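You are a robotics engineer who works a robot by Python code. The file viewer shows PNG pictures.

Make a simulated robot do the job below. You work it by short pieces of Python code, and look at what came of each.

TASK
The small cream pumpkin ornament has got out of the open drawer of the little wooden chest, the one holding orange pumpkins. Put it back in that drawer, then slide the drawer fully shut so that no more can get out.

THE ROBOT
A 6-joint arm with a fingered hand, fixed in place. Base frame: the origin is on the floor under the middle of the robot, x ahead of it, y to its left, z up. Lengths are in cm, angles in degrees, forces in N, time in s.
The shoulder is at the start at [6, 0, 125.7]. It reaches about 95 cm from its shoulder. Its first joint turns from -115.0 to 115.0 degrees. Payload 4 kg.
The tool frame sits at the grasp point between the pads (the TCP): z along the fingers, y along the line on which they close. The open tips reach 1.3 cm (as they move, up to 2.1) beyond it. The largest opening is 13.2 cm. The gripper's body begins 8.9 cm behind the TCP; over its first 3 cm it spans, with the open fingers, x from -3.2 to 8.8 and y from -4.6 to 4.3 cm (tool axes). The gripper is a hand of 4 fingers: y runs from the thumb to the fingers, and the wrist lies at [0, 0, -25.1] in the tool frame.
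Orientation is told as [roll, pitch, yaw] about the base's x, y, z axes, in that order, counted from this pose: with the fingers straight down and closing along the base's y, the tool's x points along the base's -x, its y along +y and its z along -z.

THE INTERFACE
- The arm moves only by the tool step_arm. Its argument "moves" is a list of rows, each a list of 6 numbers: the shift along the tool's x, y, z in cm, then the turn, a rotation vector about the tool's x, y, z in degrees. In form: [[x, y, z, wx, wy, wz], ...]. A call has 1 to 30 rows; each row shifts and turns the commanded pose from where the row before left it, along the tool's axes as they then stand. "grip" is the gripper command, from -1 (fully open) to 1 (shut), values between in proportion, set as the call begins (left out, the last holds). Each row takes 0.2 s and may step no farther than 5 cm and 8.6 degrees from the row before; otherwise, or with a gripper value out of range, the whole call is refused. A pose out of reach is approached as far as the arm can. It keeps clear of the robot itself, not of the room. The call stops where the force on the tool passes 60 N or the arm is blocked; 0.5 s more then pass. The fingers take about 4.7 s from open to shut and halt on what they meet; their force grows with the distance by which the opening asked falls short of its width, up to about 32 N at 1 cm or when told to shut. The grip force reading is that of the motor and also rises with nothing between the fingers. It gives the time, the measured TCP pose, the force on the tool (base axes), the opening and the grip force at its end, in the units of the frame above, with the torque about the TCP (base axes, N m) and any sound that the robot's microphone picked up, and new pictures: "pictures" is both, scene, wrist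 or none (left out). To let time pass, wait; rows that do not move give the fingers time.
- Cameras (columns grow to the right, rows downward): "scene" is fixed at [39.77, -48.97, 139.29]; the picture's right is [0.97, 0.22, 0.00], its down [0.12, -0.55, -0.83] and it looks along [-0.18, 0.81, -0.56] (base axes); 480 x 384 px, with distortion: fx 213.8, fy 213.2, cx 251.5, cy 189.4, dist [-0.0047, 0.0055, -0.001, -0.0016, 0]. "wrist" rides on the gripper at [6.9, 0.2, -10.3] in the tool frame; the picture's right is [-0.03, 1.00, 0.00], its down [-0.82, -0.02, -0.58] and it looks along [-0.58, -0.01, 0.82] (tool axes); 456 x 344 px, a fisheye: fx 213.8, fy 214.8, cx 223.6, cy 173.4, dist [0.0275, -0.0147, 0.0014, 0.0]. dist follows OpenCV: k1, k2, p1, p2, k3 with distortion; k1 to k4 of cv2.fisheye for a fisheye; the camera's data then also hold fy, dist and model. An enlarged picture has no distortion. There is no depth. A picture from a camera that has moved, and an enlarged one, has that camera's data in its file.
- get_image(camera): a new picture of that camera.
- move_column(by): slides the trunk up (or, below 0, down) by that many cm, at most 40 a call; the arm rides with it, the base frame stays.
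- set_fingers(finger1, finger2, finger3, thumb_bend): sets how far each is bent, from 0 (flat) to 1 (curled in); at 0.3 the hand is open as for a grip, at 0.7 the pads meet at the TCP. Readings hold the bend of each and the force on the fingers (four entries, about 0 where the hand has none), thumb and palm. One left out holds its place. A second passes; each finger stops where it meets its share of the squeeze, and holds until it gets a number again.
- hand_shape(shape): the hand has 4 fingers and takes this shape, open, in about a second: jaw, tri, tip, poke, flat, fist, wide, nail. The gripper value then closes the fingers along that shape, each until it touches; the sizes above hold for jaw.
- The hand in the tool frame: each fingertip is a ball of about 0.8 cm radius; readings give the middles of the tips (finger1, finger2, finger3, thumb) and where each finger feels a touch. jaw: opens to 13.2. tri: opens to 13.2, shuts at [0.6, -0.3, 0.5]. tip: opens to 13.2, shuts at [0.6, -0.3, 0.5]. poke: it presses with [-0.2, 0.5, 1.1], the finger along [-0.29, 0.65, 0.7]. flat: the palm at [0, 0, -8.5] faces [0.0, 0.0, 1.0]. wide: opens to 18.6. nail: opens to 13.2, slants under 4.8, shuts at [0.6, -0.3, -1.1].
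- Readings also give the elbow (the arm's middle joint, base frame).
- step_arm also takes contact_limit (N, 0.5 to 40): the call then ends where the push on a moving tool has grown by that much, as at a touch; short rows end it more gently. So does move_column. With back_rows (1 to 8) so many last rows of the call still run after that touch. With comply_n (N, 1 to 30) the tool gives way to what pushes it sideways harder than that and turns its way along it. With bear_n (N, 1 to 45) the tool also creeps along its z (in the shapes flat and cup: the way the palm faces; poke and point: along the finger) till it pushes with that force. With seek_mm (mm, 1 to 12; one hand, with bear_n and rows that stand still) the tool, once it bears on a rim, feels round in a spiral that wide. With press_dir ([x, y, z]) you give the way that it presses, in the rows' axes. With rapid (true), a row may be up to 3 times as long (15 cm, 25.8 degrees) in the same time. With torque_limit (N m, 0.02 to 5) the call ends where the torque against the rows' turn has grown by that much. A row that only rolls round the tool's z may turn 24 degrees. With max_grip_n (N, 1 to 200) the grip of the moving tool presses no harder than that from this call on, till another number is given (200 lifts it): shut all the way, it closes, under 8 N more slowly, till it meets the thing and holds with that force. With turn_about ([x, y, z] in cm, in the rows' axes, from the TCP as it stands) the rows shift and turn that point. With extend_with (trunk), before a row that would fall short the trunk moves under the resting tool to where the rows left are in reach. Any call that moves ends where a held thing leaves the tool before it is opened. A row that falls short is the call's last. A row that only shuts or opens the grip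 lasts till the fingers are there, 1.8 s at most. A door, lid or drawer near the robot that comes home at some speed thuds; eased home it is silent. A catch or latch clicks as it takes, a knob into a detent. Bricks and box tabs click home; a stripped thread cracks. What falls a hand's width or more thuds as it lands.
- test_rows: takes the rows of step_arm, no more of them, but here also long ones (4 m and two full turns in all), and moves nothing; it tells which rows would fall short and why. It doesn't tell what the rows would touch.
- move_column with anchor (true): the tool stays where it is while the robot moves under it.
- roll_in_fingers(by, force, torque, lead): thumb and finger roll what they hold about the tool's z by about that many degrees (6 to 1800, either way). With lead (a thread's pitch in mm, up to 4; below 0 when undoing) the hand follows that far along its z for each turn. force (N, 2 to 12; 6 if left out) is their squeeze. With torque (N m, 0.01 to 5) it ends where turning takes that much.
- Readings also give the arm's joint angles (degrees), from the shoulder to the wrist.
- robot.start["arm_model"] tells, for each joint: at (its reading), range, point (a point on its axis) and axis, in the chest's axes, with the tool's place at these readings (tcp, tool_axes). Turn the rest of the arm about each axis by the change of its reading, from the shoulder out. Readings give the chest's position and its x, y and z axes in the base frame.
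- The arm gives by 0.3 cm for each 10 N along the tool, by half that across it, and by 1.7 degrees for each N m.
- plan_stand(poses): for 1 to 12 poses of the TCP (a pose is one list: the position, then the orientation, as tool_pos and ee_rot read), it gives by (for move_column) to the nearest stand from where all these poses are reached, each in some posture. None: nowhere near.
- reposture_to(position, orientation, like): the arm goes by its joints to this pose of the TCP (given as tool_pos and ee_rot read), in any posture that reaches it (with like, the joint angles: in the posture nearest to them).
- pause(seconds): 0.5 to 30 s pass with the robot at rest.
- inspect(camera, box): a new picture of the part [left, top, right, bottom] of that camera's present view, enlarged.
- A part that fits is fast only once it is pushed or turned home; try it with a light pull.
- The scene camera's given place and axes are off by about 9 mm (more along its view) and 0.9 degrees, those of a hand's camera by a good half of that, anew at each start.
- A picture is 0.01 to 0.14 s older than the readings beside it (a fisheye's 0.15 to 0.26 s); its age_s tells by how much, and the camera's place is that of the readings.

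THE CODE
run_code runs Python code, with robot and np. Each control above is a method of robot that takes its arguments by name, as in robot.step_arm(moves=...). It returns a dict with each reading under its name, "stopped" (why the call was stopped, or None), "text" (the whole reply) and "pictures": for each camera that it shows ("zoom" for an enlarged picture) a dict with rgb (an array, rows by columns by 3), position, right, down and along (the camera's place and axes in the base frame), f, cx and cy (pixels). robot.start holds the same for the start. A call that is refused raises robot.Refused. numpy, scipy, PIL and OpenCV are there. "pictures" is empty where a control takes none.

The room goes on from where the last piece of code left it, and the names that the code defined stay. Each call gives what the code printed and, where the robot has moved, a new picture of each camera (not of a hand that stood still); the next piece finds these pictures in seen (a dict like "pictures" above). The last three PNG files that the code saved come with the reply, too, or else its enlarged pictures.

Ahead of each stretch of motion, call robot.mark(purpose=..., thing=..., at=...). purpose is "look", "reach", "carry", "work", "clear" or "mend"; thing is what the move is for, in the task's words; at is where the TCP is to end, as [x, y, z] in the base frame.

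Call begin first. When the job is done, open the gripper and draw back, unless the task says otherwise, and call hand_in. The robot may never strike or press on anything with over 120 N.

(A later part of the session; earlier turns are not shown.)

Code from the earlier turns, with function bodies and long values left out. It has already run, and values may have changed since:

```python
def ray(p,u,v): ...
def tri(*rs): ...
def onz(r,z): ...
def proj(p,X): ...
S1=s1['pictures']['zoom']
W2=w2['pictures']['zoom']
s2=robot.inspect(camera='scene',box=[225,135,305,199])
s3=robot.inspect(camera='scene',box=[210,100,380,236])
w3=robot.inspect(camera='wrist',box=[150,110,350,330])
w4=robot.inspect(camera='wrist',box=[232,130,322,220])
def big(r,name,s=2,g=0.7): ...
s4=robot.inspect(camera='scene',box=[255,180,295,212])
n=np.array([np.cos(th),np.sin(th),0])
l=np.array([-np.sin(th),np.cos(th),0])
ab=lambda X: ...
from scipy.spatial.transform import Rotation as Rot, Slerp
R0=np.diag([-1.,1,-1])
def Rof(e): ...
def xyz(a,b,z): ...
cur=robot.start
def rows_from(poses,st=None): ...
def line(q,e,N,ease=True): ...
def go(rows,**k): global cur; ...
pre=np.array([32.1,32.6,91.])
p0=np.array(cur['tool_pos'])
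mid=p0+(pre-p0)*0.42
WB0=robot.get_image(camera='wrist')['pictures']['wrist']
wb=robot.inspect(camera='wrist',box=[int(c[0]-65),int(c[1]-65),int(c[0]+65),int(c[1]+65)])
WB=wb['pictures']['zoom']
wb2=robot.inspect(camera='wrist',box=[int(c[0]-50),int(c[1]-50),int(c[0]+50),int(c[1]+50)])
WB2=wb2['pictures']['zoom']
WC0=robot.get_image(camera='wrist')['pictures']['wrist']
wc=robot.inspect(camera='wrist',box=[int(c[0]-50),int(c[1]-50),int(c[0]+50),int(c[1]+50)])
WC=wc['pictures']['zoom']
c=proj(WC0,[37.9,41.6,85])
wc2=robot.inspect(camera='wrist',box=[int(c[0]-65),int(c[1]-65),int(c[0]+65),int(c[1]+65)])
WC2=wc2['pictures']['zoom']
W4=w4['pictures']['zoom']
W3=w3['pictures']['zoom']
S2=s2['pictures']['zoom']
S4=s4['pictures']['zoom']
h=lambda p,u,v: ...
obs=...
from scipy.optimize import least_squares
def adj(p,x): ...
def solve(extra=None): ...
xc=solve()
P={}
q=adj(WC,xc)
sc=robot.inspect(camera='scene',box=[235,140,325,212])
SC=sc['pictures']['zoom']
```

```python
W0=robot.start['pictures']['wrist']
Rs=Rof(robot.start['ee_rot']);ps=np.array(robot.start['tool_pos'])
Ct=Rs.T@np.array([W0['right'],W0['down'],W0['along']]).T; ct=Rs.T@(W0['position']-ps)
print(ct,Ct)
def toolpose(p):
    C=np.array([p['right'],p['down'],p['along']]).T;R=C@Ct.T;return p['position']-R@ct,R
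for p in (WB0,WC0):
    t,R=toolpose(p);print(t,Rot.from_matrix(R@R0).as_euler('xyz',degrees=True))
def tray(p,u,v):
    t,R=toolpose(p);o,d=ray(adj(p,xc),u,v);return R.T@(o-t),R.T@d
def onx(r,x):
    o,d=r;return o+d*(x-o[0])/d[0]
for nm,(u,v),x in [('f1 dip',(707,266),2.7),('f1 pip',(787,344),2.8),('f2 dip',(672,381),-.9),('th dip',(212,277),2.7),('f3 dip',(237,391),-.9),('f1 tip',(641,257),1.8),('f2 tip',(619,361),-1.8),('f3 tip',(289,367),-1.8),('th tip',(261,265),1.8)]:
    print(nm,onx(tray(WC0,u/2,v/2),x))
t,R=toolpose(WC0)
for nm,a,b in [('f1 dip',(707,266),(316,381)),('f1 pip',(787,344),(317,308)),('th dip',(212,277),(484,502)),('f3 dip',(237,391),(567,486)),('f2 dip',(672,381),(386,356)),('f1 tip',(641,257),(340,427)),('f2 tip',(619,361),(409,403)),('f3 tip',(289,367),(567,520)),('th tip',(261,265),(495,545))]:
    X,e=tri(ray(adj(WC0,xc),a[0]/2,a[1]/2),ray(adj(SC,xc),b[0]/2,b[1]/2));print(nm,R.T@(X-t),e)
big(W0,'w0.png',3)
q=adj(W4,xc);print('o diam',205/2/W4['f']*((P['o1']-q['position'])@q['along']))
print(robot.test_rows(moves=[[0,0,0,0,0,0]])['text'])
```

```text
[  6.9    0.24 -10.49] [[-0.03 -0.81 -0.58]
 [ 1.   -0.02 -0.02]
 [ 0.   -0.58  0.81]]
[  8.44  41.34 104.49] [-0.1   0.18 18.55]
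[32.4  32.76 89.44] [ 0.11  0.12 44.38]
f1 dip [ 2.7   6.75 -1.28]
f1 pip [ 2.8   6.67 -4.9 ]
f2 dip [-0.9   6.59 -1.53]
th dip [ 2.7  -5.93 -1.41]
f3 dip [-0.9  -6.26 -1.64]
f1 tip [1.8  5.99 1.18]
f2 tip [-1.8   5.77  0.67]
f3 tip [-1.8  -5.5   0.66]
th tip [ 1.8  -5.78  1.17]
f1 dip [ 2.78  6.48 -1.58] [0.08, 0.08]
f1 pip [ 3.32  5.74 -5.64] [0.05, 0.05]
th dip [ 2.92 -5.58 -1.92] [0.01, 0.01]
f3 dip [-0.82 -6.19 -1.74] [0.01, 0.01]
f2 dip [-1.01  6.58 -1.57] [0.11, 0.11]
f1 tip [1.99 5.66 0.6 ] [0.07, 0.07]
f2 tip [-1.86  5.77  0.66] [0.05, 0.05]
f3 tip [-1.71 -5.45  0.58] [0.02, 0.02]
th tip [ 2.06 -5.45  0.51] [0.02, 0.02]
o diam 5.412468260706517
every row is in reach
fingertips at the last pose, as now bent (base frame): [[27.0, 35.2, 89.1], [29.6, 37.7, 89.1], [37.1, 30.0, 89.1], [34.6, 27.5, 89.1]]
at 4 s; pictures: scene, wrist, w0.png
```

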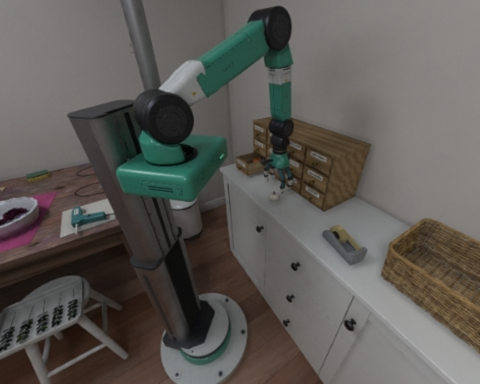

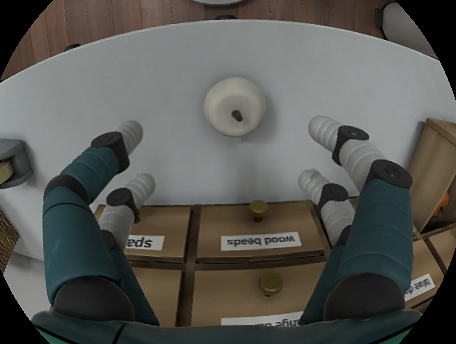

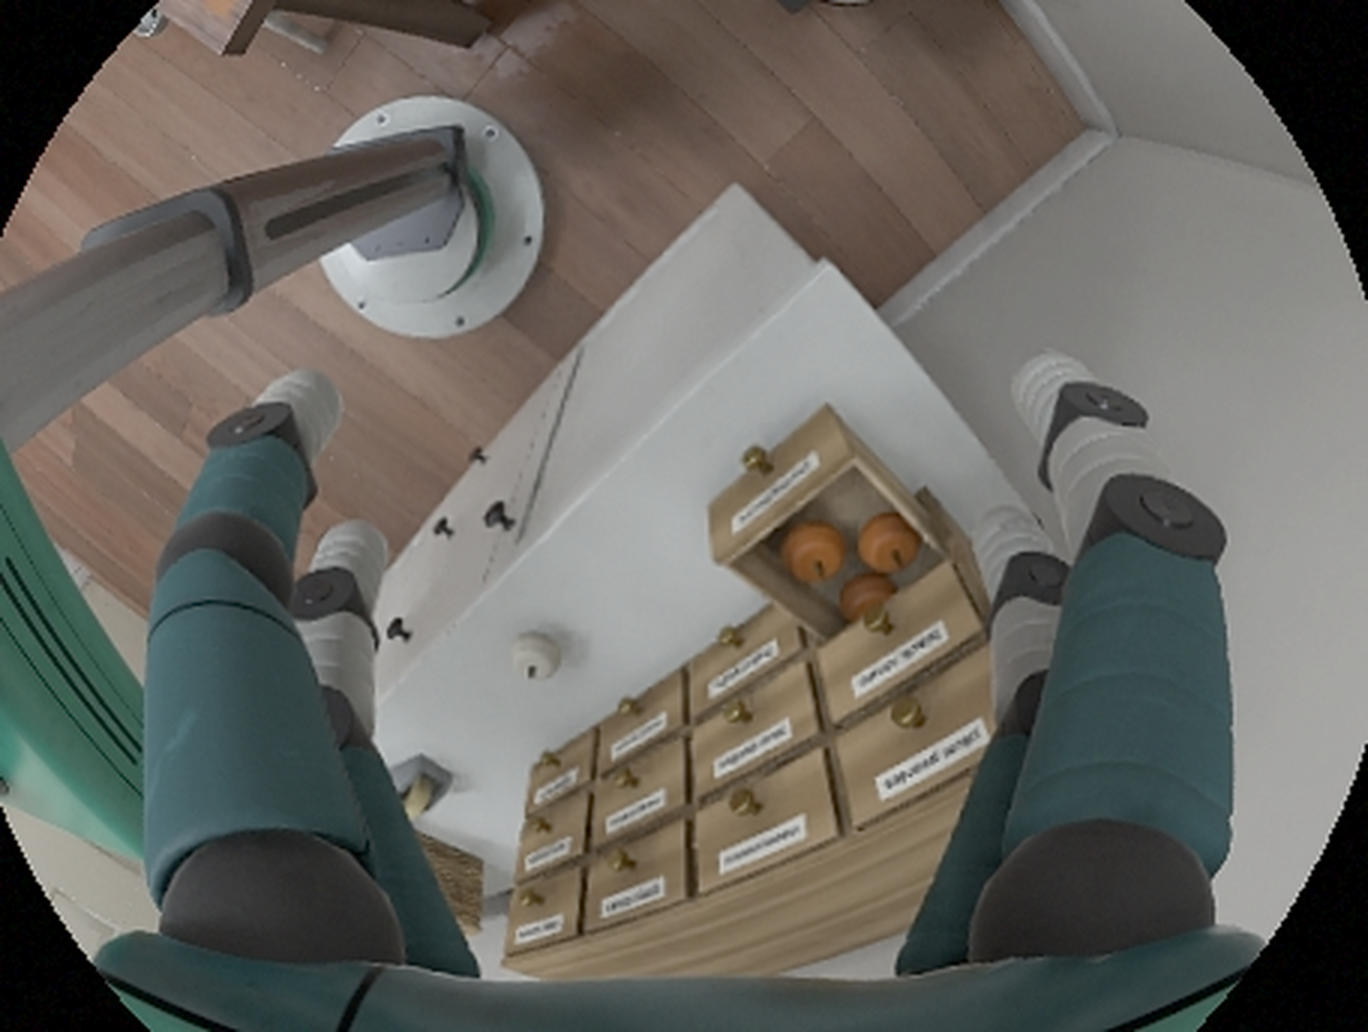

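```python
th=np.radians(45.3);n=np.array([np.cos(th),np.sin(th),0]);l=np.array([-np.sin(th),np.cos(th),0])
pc=onz(ray(adj(WC,xc),280.3,216.8),81.75)-0.1*l;print(pc)
cur=dict(cur);cur['tool_pos']=[32.42,32.72,89.62];cur['ee_rot']=[0.15,0.1,44.35]
robot.mark(purpose='reach',thing='cream pumpkin ornament',at=[float(pc[0]),float(pc[1]),82.9])
go(line([pc[0],pc[1],82.9],[0,0,45.3],6),grip=-0.1)
stD=cur
WD0=robot.get_image(camera='wrist')['pictures']['wrist']
wd=robot.inspect(camera='wrist',box=[145,75,305,235]);big(wd,'wd.png');WD=wd['pictures']['zoom']
sd=robot.inspect(camera='scene',box=[248,170,303,214]);big(sd,'sd.png');SD=sd['pictures']['zoom']
print(toolpose(WD)[0],proj(adj(WD,xc),pc)*2,proj(adj(WD,xc),P['stem top'])*2)
```

```text
[31.02 32.68 81.75]
t: 6.2
tool_pos: [30.77, 32.51, 82.82]
ee_rot: [0.2, -0.2, 45.2]
contact_force: [-0.8, 0.2, -0.6]
ft_torque: [0.02, 0.0, -0.02]
gripper_width: 7.16
grip_force: 0.0
shape: jaw
bend: [0.48, 0.48, 0.48, 0.48]
finger forces: [0.0, 0.0, 0.0, 0.0, 0.1, 0.0]
fingertips: [[1.74, 4.34, 0.51], [-1.76, 4.4, 0.44], [-1.77, -4.34, 0.49], [1.81, -4.36, 0.51]]
joint angles: [-52.7, 66.3, 0.0, 114.0, -6.7, -0.5, -75.9]
elbow: [28.51, 29.49, 138.18]
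joints allow a turn about the tool's z of: [360.0, -120.0]
trunk travel left (down, up): [-96.4, 2.6]
chest position: [-0.05, -0.04, 125.69]
chest axes: [[1.0, 0.0, 0.0], [0.0, 1.0, 0.0], [0.0, 0.0, 1.0]]
[30.71 32.56 82.7 ] [438.53 503.68] [468.14 666.85]
at 6 s; pictures: scene, wrist, wd.png, sd.png
```

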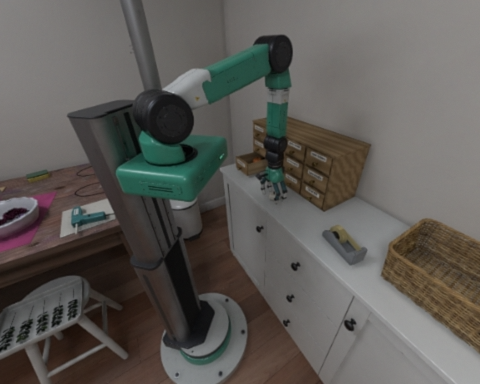

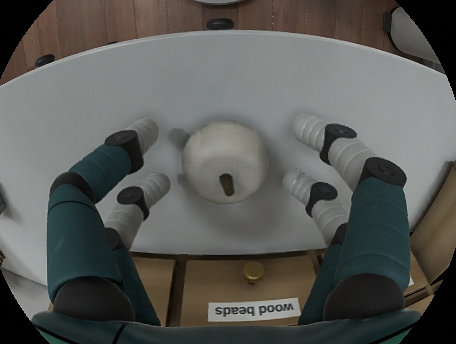

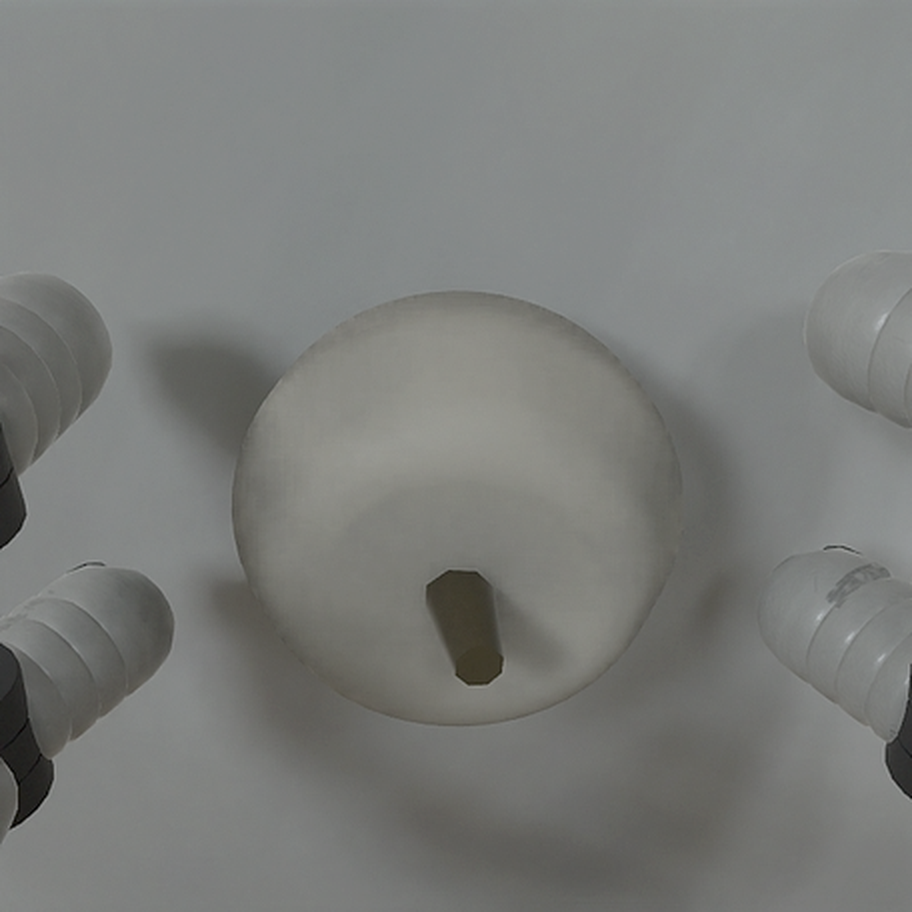

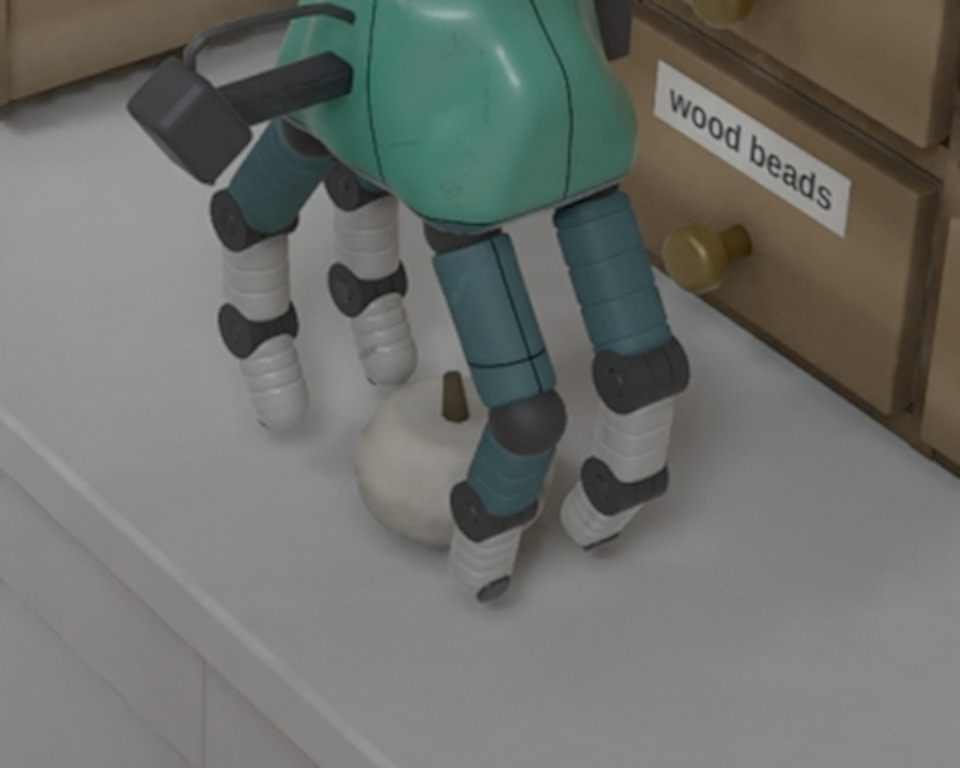

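```python
go([[-0.3,0,0,0,0,0]]+[[0]*6]*7,grip=1,max_grip_n=8)
stE=cur
we=robot.inspect(camera='wrist',box=[145,75,305,235]);big(we,'we.png');WE=we['pictures']['zoom']
se=robot.inspect(camera='scene',box=[248,170,303,214]);big(se,'se.png');SE=se['pictures']['zoom']
WE0=robot.get_image(camera='wrist')['pictures']['wrist'];big(WE0,'we0.png',3)
print(toolpose(WE)[0])
```

```text
t: 8.3
tool_pos: [31.01, 32.69, 82.79]
ee_rot: [0.1, -0.2, 45.2]
contact_force: [0.6, -0.9, 1.9]
mean force: [-0.24, -0.08, 0.43]
ft_torque: [0.01, -0.02, -0.02]
gripper_width: 3.12
grip_force: 4.9
shape: jaw
bend: [0.62, 0.58, 0.58, 0.61]
finger forces: [2.7, 4.2, 4.0, 0.0, 3.0, 0.0]
fingertips: [[1.77, 2.12, 0.56], [-1.84, 2.67, 0.52], [-1.76, -2.67, 0.47], [1.91, -2.06, 0.53]]
touch: [[1.35, 1.79, 0.88], [-1.58, 2.28, 0.8], [-1.57, -2.34, 0.81], [1.49, -1.66, 0.79]]
joint angles: [-52.6, 66.3, 0.0, 113.4, -6.4, 0.0, -76.2]
elbow: [28.73, 29.74, 137.59]
joints allow a turn about the tool's z of: [360.0, -250.0]
trunk travel left (down, up): [-96.4, 2.6]
chest position: [-0.05, -0.05, 125.69]
chest axes: [[1.0, 0.0, 0.0001], [0.0, 1.0, 0.0001], [-0.0001, -0.0001, 1.0]]
[30.96 32.73 82.74]
at 8 s; pictures: scene, wrist, we.png, se.png, we0.png
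```

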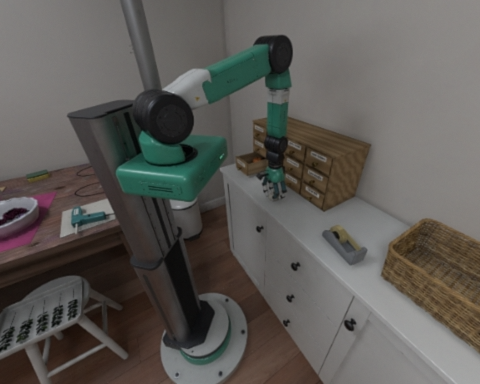

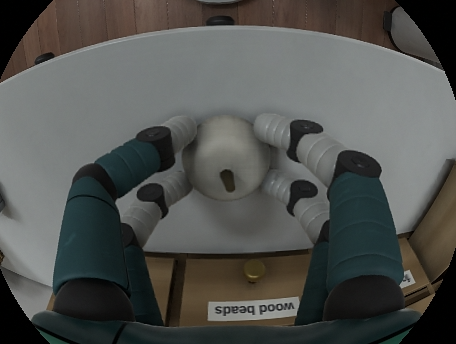

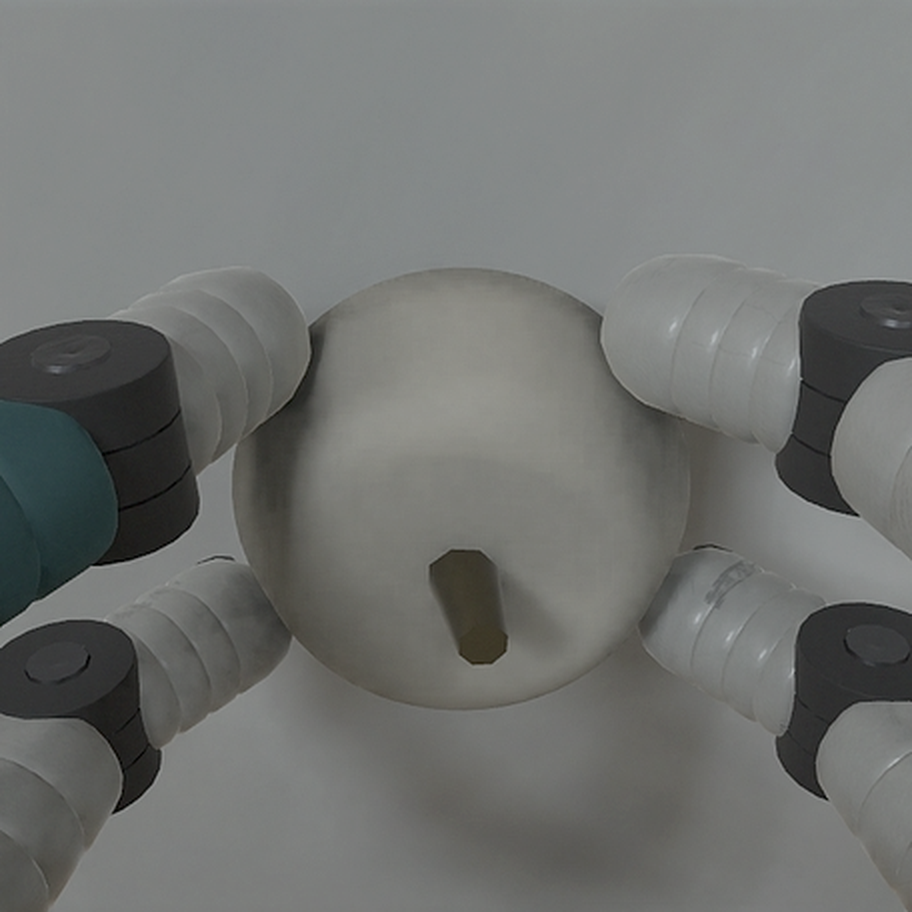

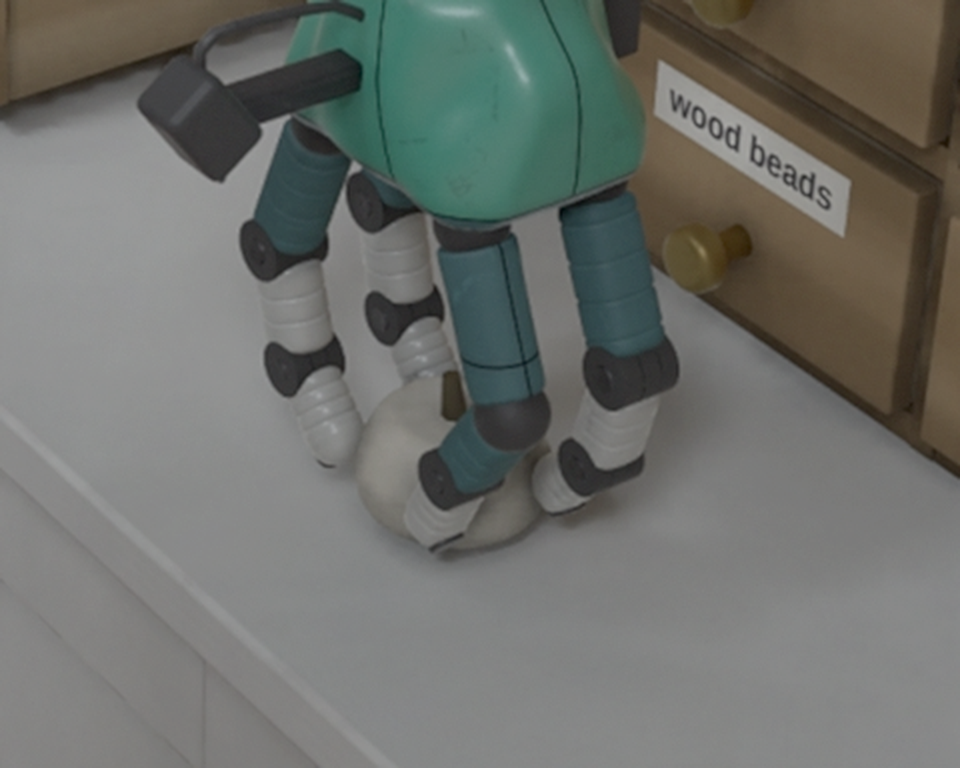

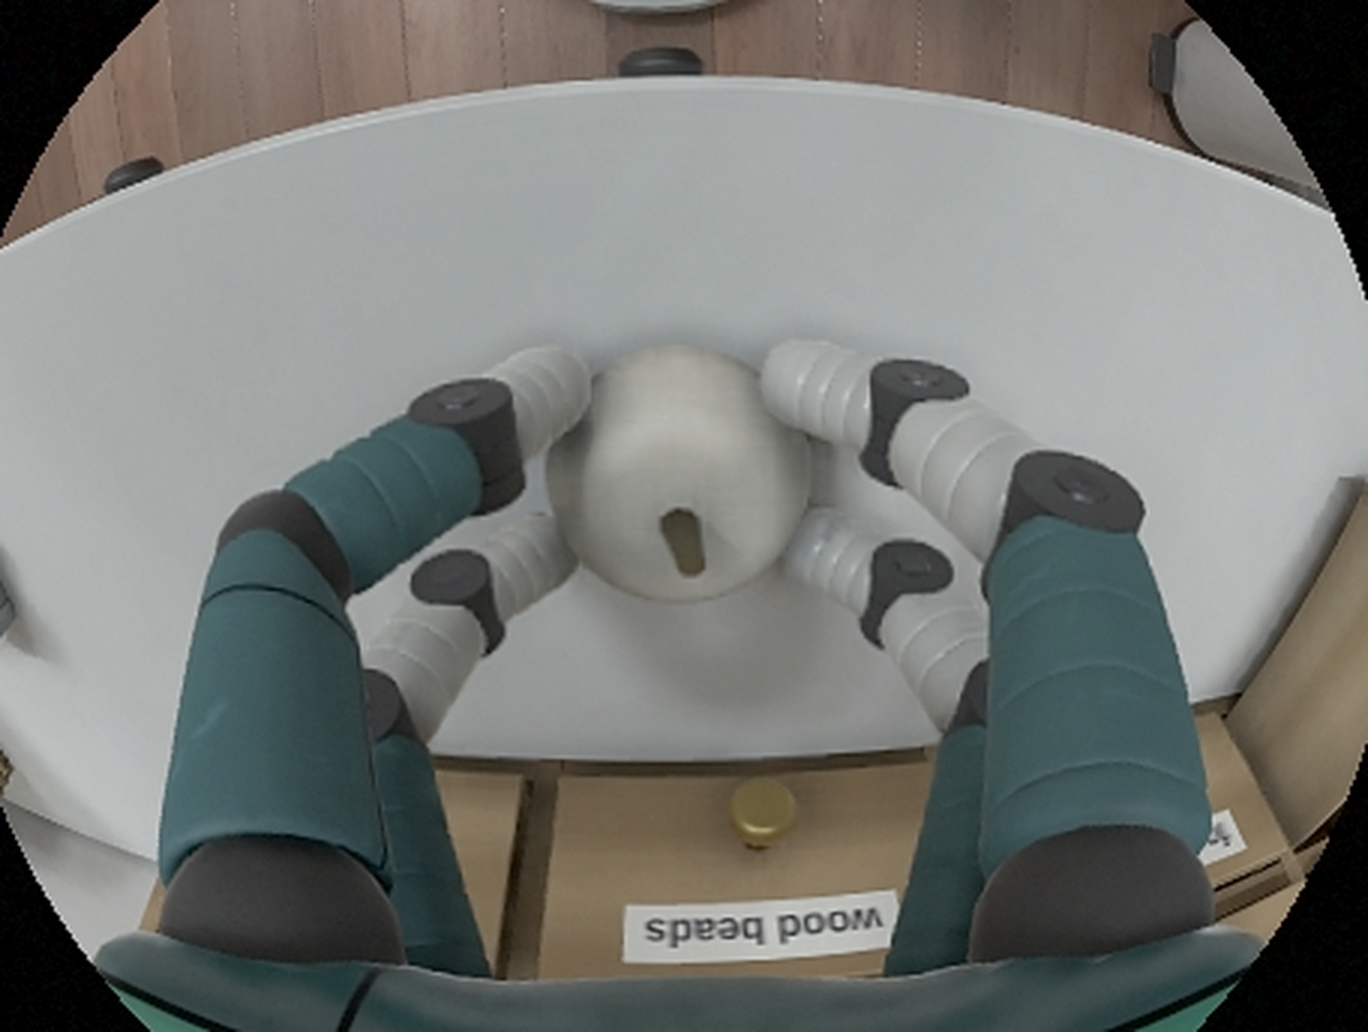

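```python
t,R=toolpose(WE0)
J={}
for nm,a,b in [('f1 dip',(920,377),(277,372)),('f1 pip',(1081,487),(254,246)),('th dip',(455,402),(436,478)),('f3 dip',(449,575),(573,467)),('f2 dip',(915,565),(378,318))]:
    X,e=tri(ray(adj(WE0,xc),(a[0]-1)/3,(a[1]-1)/3),ray(adj(SE,xc),b[0]/2,b[1]/2));J[nm]=R.T@(X-t);print(nm,J[nm],e)
print('f3 pip',onx((lambda o,d:(R.T@(o-t),R.T@d))(*ray(adj(SE,xc),601/2,379/2)),-0.75),'f2 pip',onx((lambda o,d:(R.T@(o-t),R.T@d))(*ray(adj(SE,xc),361/2,201/2)),-0.75))
for k in P: print(k,ab(P[k]))
robot.mark(purpose='carry',thing='cream pumpkin ornament',at=[float(x) for x in xyz(49.5,32.5,85.5)])
go([[0,0,-d,0,0,0] for d in (.3,.5,.7,.8)])
wf=robot.inspect(camera='wrist',box=[145,75,305,235]);big(wf,'wf.png')
sf=robot.inspect(camera='scene',box=[248,170,303,214]);big(sf,'sf.png')
```

```text
f1 dip [ 2.77  4.17 -0.8 ] [0.03, 0.03]
f1 pip [ 2.84  5.26 -4.29] [0.03, 0.03]
th dip [ 2.96 -3.22 -1.75] [0.03, 0.03]
f3 dip [-0.73 -4.28 -1.34] [0.07, 0.07]
f2 dip [-1.2   4.84 -0.79] [0.03, 0.03]
f3 pip [-0.75 -5.   -4.42] f2 pip [-0.75  5.27 -4.5 ]
stem top [45.22  1.26 84.63]
pump ctr [45.22  1.03 81.75]
knob pumpkins [43.54 31.71 83.72]
knob foam [55.59 17.6  83.65]
knob dahl [55.55 17.58 92.22]
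knob wood [55.56  3.39 83.56]
knob odahl [55.64  3.47 92.13]
knob spares [ 55.56 -10.72  83.58]
knob black [55.59 31.68 92.29]
lab1 [45.1  27.7  85.93]
lab2 [45.14 27.66 87.77]
lab3 [45.14 35.73 85.96]
lab4 [45.16 35.68 87.69]
wl1 [57.24 -0.65 85.79]
wl2 [57.21 -0.65 87.61]
wl3 [57.19  7.46 85.86]
wl4 [57.2   7.48 87.62]
in front near [46.4  25.95 88.47]
in front far [46.5  37.53 88.41]
front bot near [45.34 25.26 81.25]
front bot far [45.25 38.08 81.35]
o1 [53.83 29.15 83.57]
o2 [57.8  34.28 83.57]
o2 stem [58.04 34.18 86.3 ]
t: 9.7
tool_pos: [30.98, 32.74, 85.26]
ee_rot: [-0.2, -0.3, 45.3]
contact_force: [0.4, 0.0, 0.1]
ft_torque: [0.01, -0.01, 0.0]
gripper_width: 2.99
grip_force: 5.8
shape: jaw
bend: [0.63, 0.6, 0.6, 0.62]
finger forces: [3.2, 4.0, 4.1, 0.0, 2.1, 0.1]
fingertips: [[1.84, 1.99, 0.37], [-1.8, 2.46, 0.48], [-1.81, -2.51, 0.5], [1.98, -1.97, 0.35]]
touch: [[1.45, 1.81, 1.14], [-1.5, 2.09, 0.87], [-1.46, -2.28, 1.0], [1.52, -1.57, 0.75]]
joint angles: [-52.9, 62.7, 0.0, 115.4, -6.9, 1.7, -75.6]
elbow: [27.93, 29.06, 140.24]
joints allow a turn about the tool's z of: [290.0, -120.0]
trunk travel left (down, up): [-96.4, 2.6]
chest position: [-0.03, -0.04, 125.68]
chest axes: [[1.0, 0.0, -0.0001], [0.0, 1.0, 0.0], [0.0001, 0.0, 1.0]]
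at 10 s; pictures: scene, wrist, wf.png, sf.png
```

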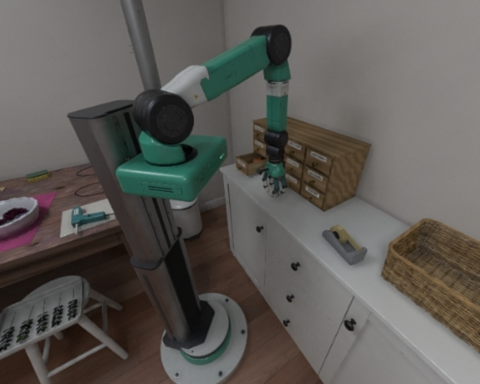

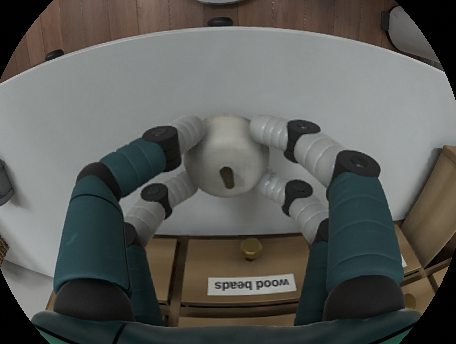

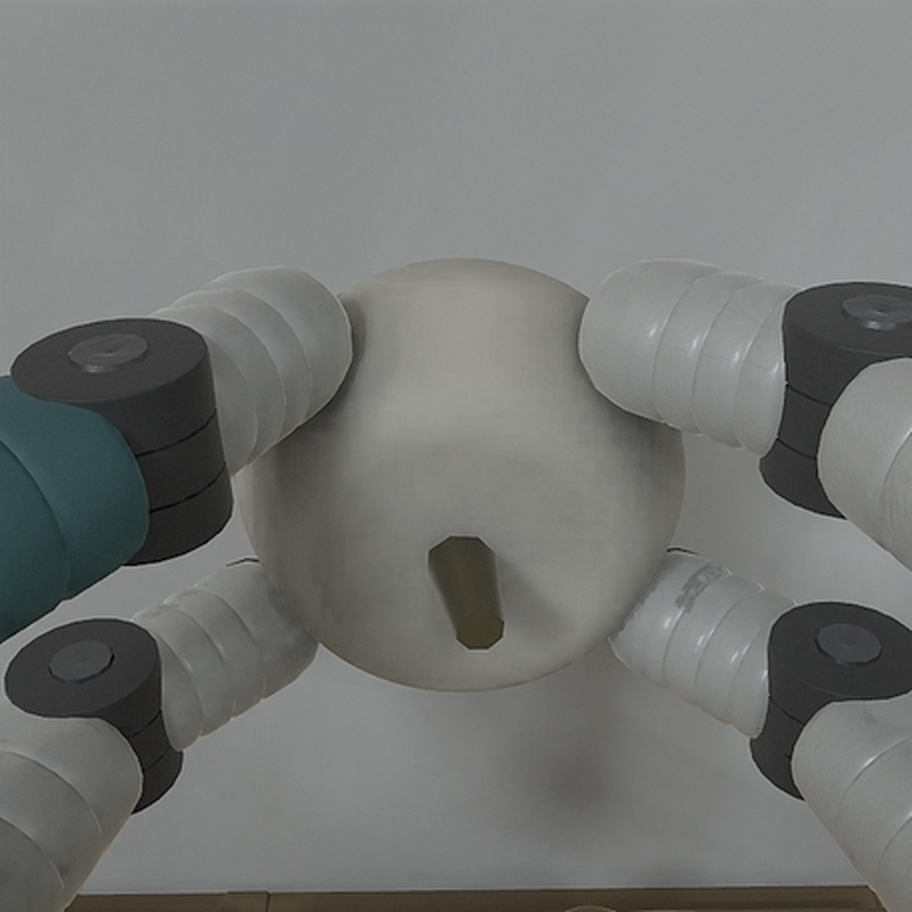

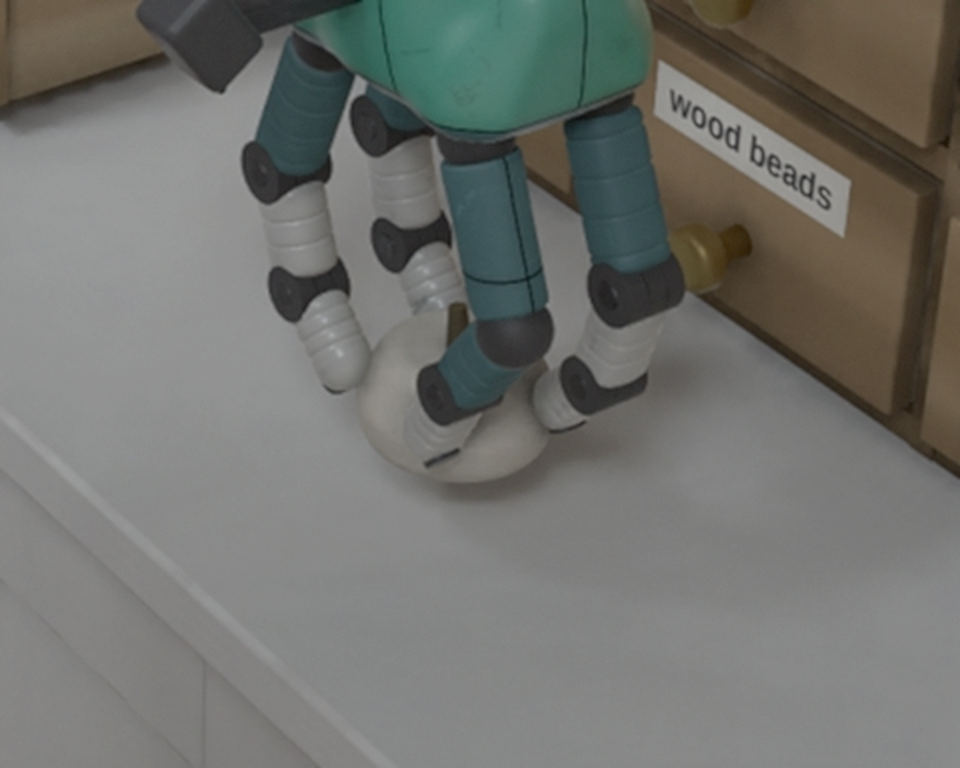

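```python
stF=cur
def stemc(r):
    a=r['pictures']['zoom']['rgb'].astype(float)[230:350,190:280];g=a.mean(2);m=g<0.55*np.median(g)
    ys,xs=np.nonzero(m);return xs.mean()+190,ys.mean()+230,m.sum()
print(stemc(we),stemc(wf))
for i in range(2):
    r=robot.pause(seconds=1.0);print(r['t'],r['gripper_width'],r['finger forces'],r['fingertips'],r.get('touch'))
    wg=robot.inspect(camera='wrist',box=[145,75,305,235]);print(stemc(wg))
big(wg,'wg.png')
```

```text
(np.float64(235.229392971246), np.float64(301.5341853035144), np.int64(1565)) (np.float64(234.05188679245282), np.float64(294.472371967655), np.int64(1484))
10.7 2.9 [3.1, 4.1, 4.4, 0.0, 2.4, 0.0] [[1.84, 1.99, 0.37], [-1.8, 2.46, 0.48], [-1.81, -2.51, 0.5], [1.89, -1.78, 0.54]] [[1.42, 1.83, 1.22], [-1.48, 2.11, 0.83], [-1.59, -2.24, 1.04], [1.43, -1.51, 0.82]]
(np.float64(233.69527027027027), np.float64(294.28445945945947), np.int64(1480))
11.7 2.97 [3.1, 4.1, 4.7, 0.1, 3.0, 0.1] [[1.84, 1.99, 0.37], [-1.8, 2.46, 0.48], [-1.81, -2.51, 0.5], [1.89, -1.95, 0.35]] [[1.42, 1.7, 1.14], [-1.53, 2.1, 0.89], [-1.5, -2.13, 0.99], [1.34, -1.52, 0.7]]
(np.float64(232.81855111712932), np.float64(293.71970209884904), np.int64(1477))
at 12 s; pictures: scene, wrist, wg.png
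```

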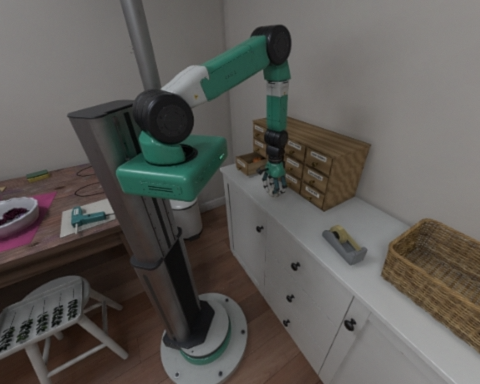

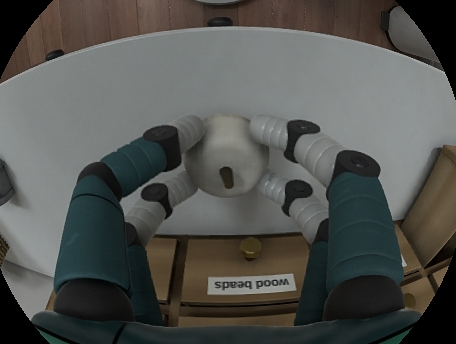

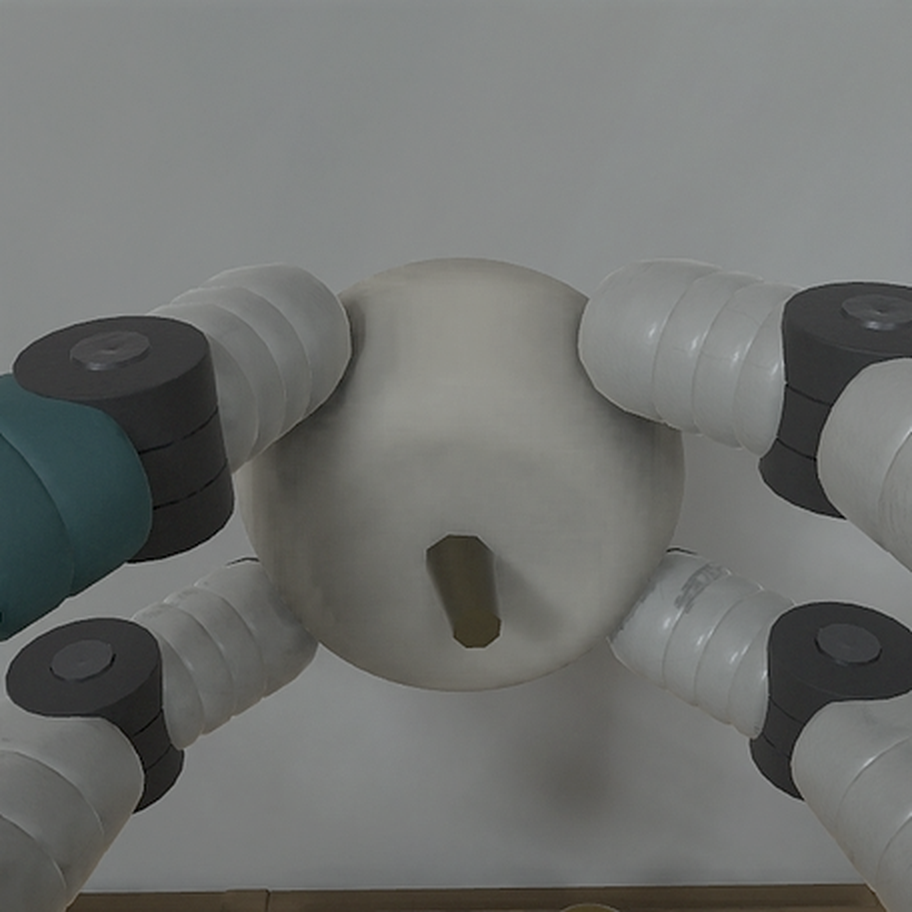

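```python
from scipy.interpolate import CubicSpline, PchipInterpolator
def path(way,eul,N):
    pts=np.array([cur['tool_pos']]+[list(w) for w in way],float)
    s=np.r_[0,np.cumsum(np.linalg.norm(np.diff(pts,axis=0),axis=1))];s/=s[-1]
    A=np.array([ab(p) for p in pts]);f=PchipInterpolator(s,A)
    sl=Slerp(s,Rot.from_matrix([Rof(cur['ee_rot'])]+[Rof(e) for e in eul]))
    t=np.arange(1,N+1)/N;t=0.3*t+0.7*(3*t*t-2*t**3)
    return rows_from([(xyz(*f(min(u,1))),sl(min(u,1)).as_matrix()) for u in t])
cur=dict(cur);cur['tool_pos']=[30.98,32.73,85.15];cur['ee_rot']=[0,-0.2,45.25]
rows=path([xyz(45.5,4,91),xyz(46.5,12,94),xyz(48,24,94),xyz(49.0,31.9,93.3)],[[0,0,45.3]]*4,16)
print(np.abs(rows).max(0),robot.test_rows(moves=rows)['text'])
go(rows);stG=cur
WG0=robot.get_image(camera='wrist')['pictures']['wrist'];big(WG0,'wg0.png',3)
wg=robot.inspect(camera='wrist',box=[120,50,330,260]);big(wg,'wg.png');WG=wg['pictures']['zoom']
sg=robot.inspect(camera='scene',box=[205,110,295,182]);big(sg,'sg.png');SG=sg['pictures']['zoom']
print(stemc(robot.inspect(camera='wrist',box=[145,75,305,235])),ab(toolpose(WG)[0]))
```

```text
[0.37 2.97 1.73 0.   0.07 0.02] every row is in reach
fingertips at the last pose, as now bent (base frame): [[9.1, 57.4, 92.9], [11.2, 60.3, 92.8], [14.8, 56.8, 92.8], [11.8, 54.6, 92.9]]
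t: 15.2
tool_pos: [11.83, 57.33, 93.11]
ee_rot: [0.1, 0.1, 45.2]
contact_force: [0.4, 0.2, 0.6]
ft_torque: [0.0, 0.03, 0.0]
gripper_width: 2.98
grip_force: 6.0
shape: jaw
bend: [0.63, 0.6, 0.6, 0.62]
finger forces: [3.0, 4.0, 4.5, 0.1, 3.0, 0.1]
fingertips: [[1.84, 1.99, 0.37], [-1.8, 2.46, 0.48], [-1.81, -2.51, 0.5], [1.89, -1.95, 0.35]]
touch: [[1.39, 1.8, 1.2], [-1.65, 2.12, 0.89], [-1.46, -2.24, 0.98], [1.43, -1.5, 0.72]]
joint angles: [-84.2, 63.2, 0.0, 79.4, 0.2, 37.4, -51.2]
elbow: [9.74, 36.3, 139.95]
joints allow a turn about the tool's z of: [220.0, -120.0]
trunk travel left (down, up): [-96.4, 2.6]
chest position: [-0.04, -0.04, 125.69]
chest axes: [[1.0, 0.0, 0.0], [0.0, 1.0, 0.0], [0.0, 0.0, 1.0]]
(np.float64(234.7378223495702), np.float64(309.8285577841452), np.int64(2094)) [48.92 31.95 93.1 ]
at 15 s; pictures: scene, wrist, wg0.png, wg.png, sg.png
```

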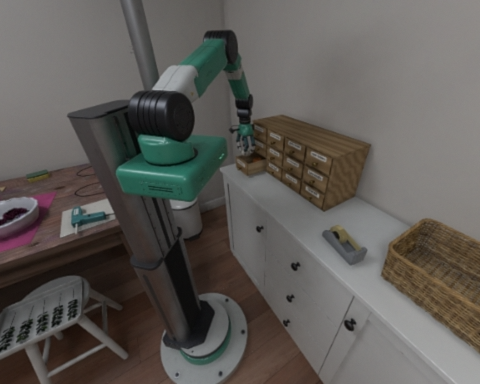

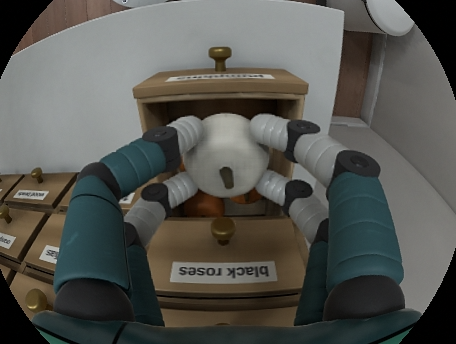

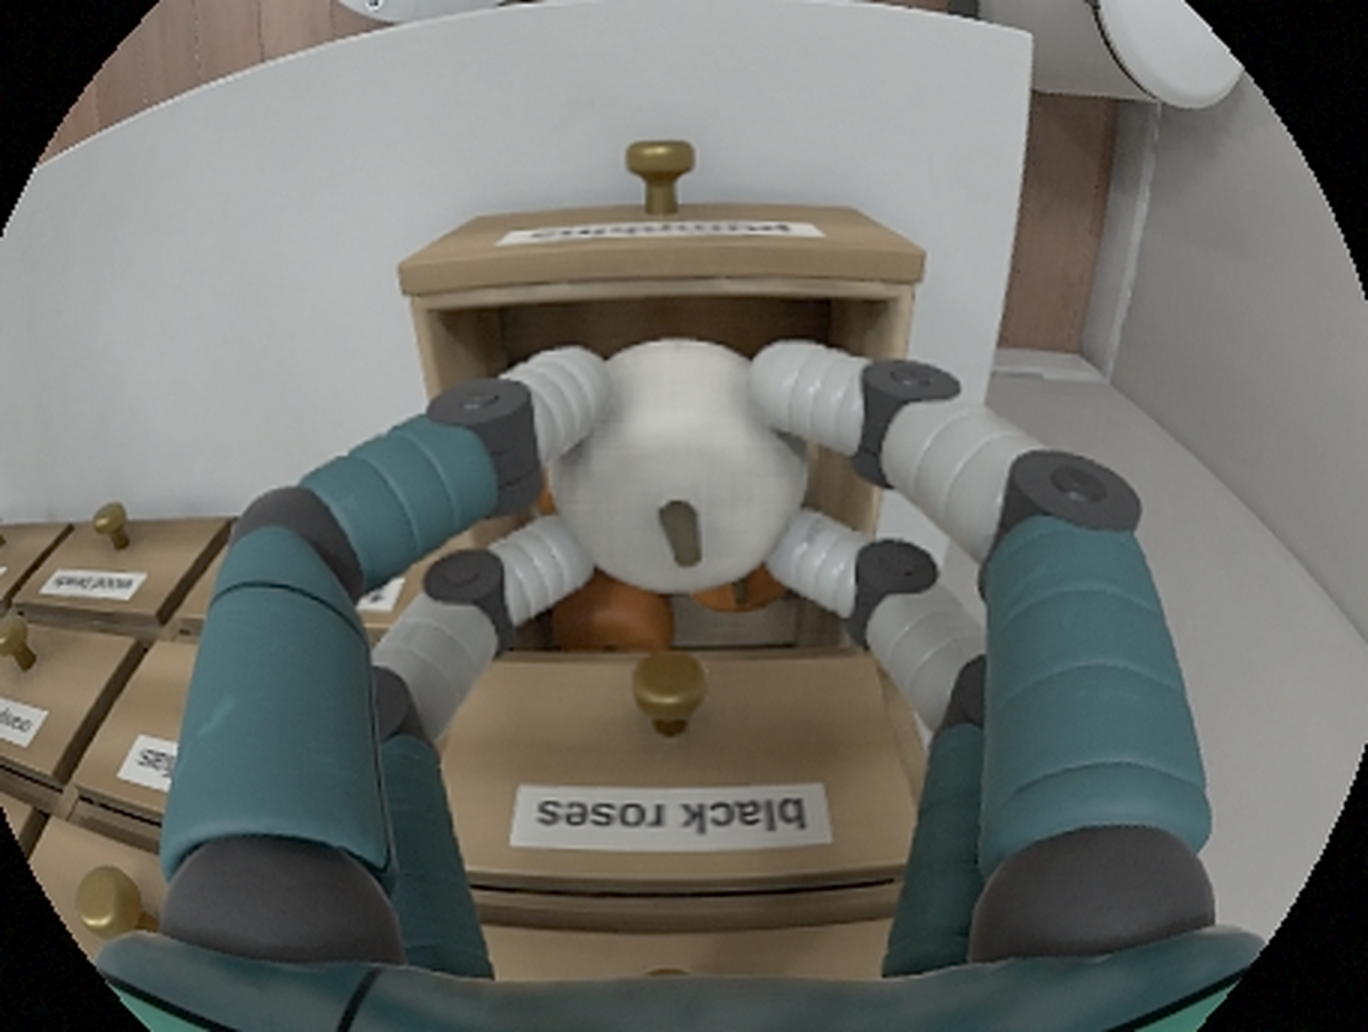

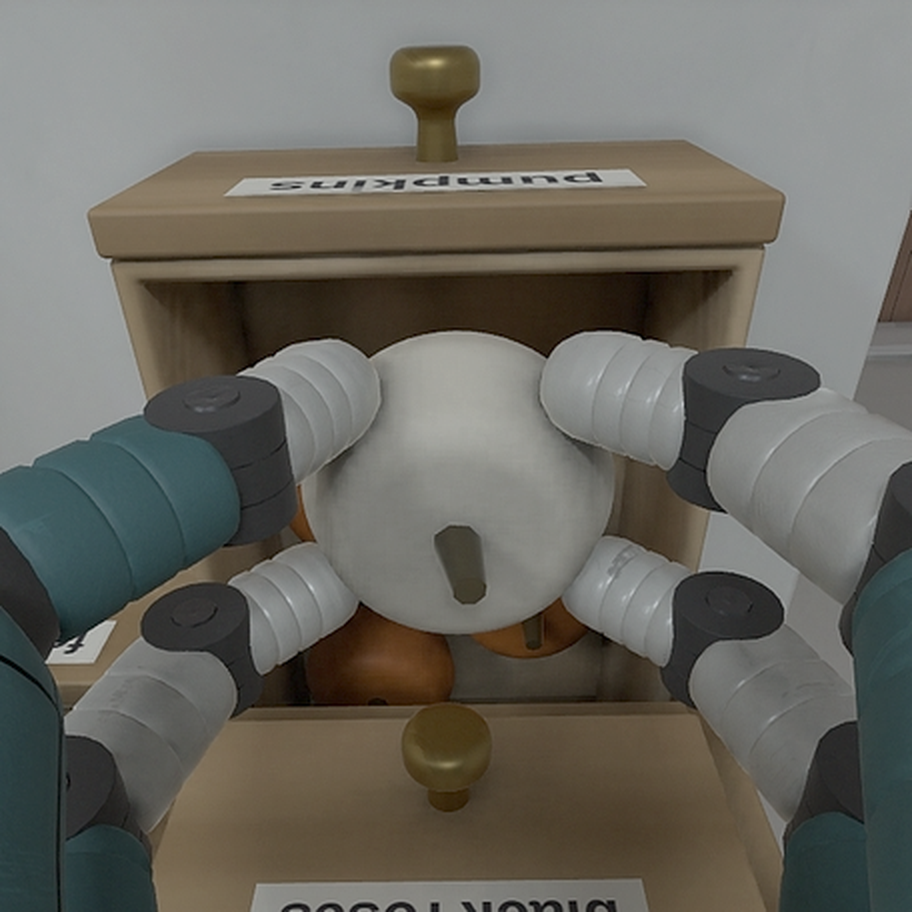

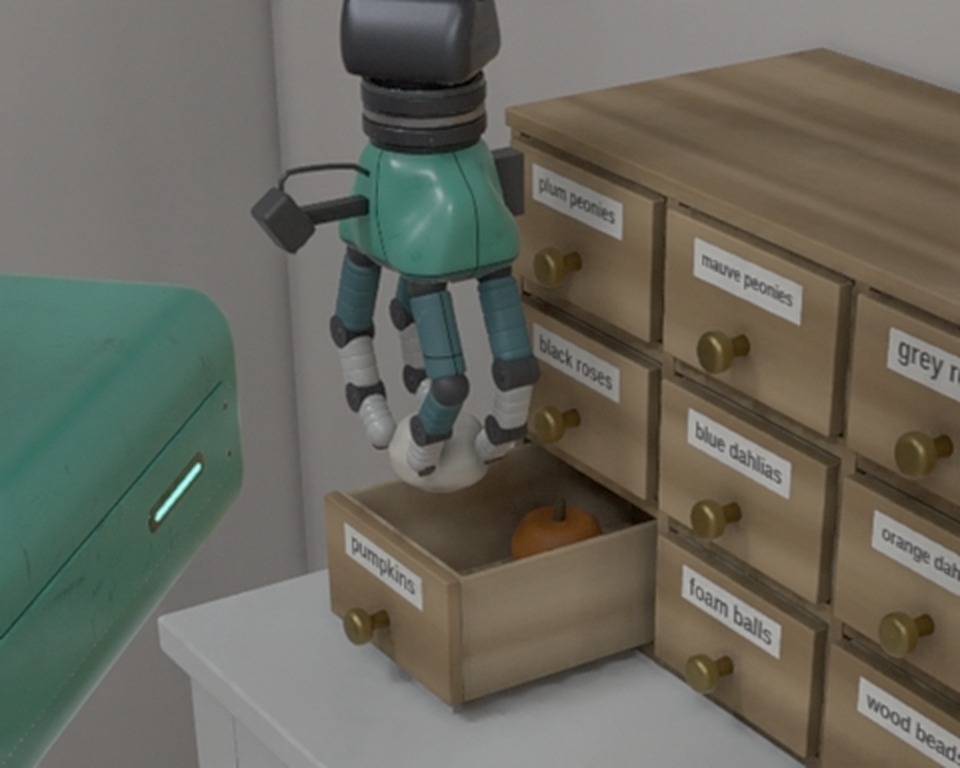

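```python
for k,(u,v) in {'knob pumpkins':(435,76),'knob black':(447,747),'in front near':(140,283),'in front far':(735,269),'lab2':(224,196),'lab4':(648,186),'lab1':(243,179),'lab3':(630,169),'o2 stem':(535,645),'front bot near':(191,153),'front bot far':(687,140)}.items():
    o=h(WG,u,v);r_=ray(adj(WG,xc),*o[1:])
    X,e=tri(r_,*[ray(adj(p,xc),a,b) for p,a,b in obs[k]]);print(k,ab(P[k]),ab(onz(r_,P[k][2])),ab(X),e)
t,R=toolpose(WG)
for nm,(u,v) in {'box top':(524,152),'box bot':(524,213)}.items():
    o,d=ray(adj(SG,xc),u/2,v/2);o,d=R.T@(o-t),R.T@d
    for y in(-1,-1.3): print(nm,o+d*(y-o[1])/d[1])
X,e=tri(ray(adj(SG,xc),441/2,449/2),ray(adj(WG,xc),457/2,482/2));print('held',ab(X),R.T@(X-t),e)
X,e=tri(ray(adj(SG,xc),550/2,266/2),ray(adj(W3,xc),585/2,438/2));print('top knob',ab(X),e)
for nm,(u,v),x in [('f1 dip',(752,370),2.72),('f2 dip',(730,605),-.9),('th dip',(211,402),2.8),('f3 dip',(195,616),-.9)]:
    print(nm,onx(tray(WG,u/2,v/2),x))
for nm,(u,v),x in [('f2 out',(784,608),-.9),('f3 out',(142,626),-.9),('f1 out',(821,380),2.72)]:
    print(nm,onx(tray(WG,u/2,v/2),x))
print('f1 pip',onx(tray(WG0,1079/3,484/3),2.9),onx(tray(WG0,1140/3,503/3),2.85))
```

```text
knob pumpkins [43.54 31.71 83.72] [43.33 31.73 83.72] [43.46 31.71 83.77] [0.14, 0.08, 0.04, 0.04]
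knob black [55.59 31.68 92.29] [55.51 31.72 92.29] [55.58 31.7  92.27] [0.04, 0.06, 0.03]
in front near [46.4  25.95 88.47] [46.34 25.96 88.47] [46.36 25.96 88.51] [0.02, 0.02, 0.04]
in front far [46.5  37.53 88.41] [46.38 37.5  88.41] [46.42 37.51 88.48] [0.07, 0.06, 0.02]
lab2 [45.14 27.66 87.77] [44.95 27.71 87.77] [45.08 27.67 87.79] [0.14, 0.03, 0.02, 0.09]
lab4 [45.16 35.68 87.69] [44.99 35.81 87.69] [45.1  35.7  87.73] [0.15, 0.1, 0.05, 0.09]
lab1 [45.1  27.7  85.93] [44.95 27.66 85.93] [45.04 27.68 85.97] [0.1, 0.04, 0.03, 0.08]
lab3 [45.14 35.73 85.96] [44.96 35.79 85.96] [45.08 35.74 86.  ] [0.13, 0.07, 0.05, 0.06]
o2 stem [58.04 34.18 86.3 ] [58.01 34.31 86.3 ] [58.05 34.22 86.29] [0.09, 0.05, 0.05, 0.03]
front bot near [45.34 25.26 81.25] [45.03 25.21 81.25] [45.22 25.24 81.32] [0.2, 0.09, 0.08, 0.11]
front bot far [45.25 38.08 81.35] [45.04 38.16 81.35] [45.17 38.08 81.41] [0.16, 0.07, 0.04, 0.09]
box top [ -4.66  -1.   -14.13]
box top [ -4.46  -1.3  -14.23]
box bot [ -4.66  -1.   -11.1 ]
box bot [ -4.46  -1.3  -11.21]
held [48.97 32.04 92.2 ] [-0.05  0.08  0.91] [0.15, 0.15]
top knob [ 55.66  31.72 100.8 ] [0.07, 0.07]
f1 dip [ 2.72  4.1  -0.72]
f2 dip [-0.9   4.33 -1.27]
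th dip [ 2.8  -2.93 -1.54]
f3 dip [-0.9  -4.01 -1.32]
f2 out [-0.9   5.13 -1.36]
f3 out [-0.9  -4.78 -1.54]
f1 out [ 2.72  4.87 -1.09]
f1 pip [ 2.9   5.24 -4.3 ] [ 2.85  6.06 -4.67]
at 15 s; pictures: none, as the robot has not moved
```

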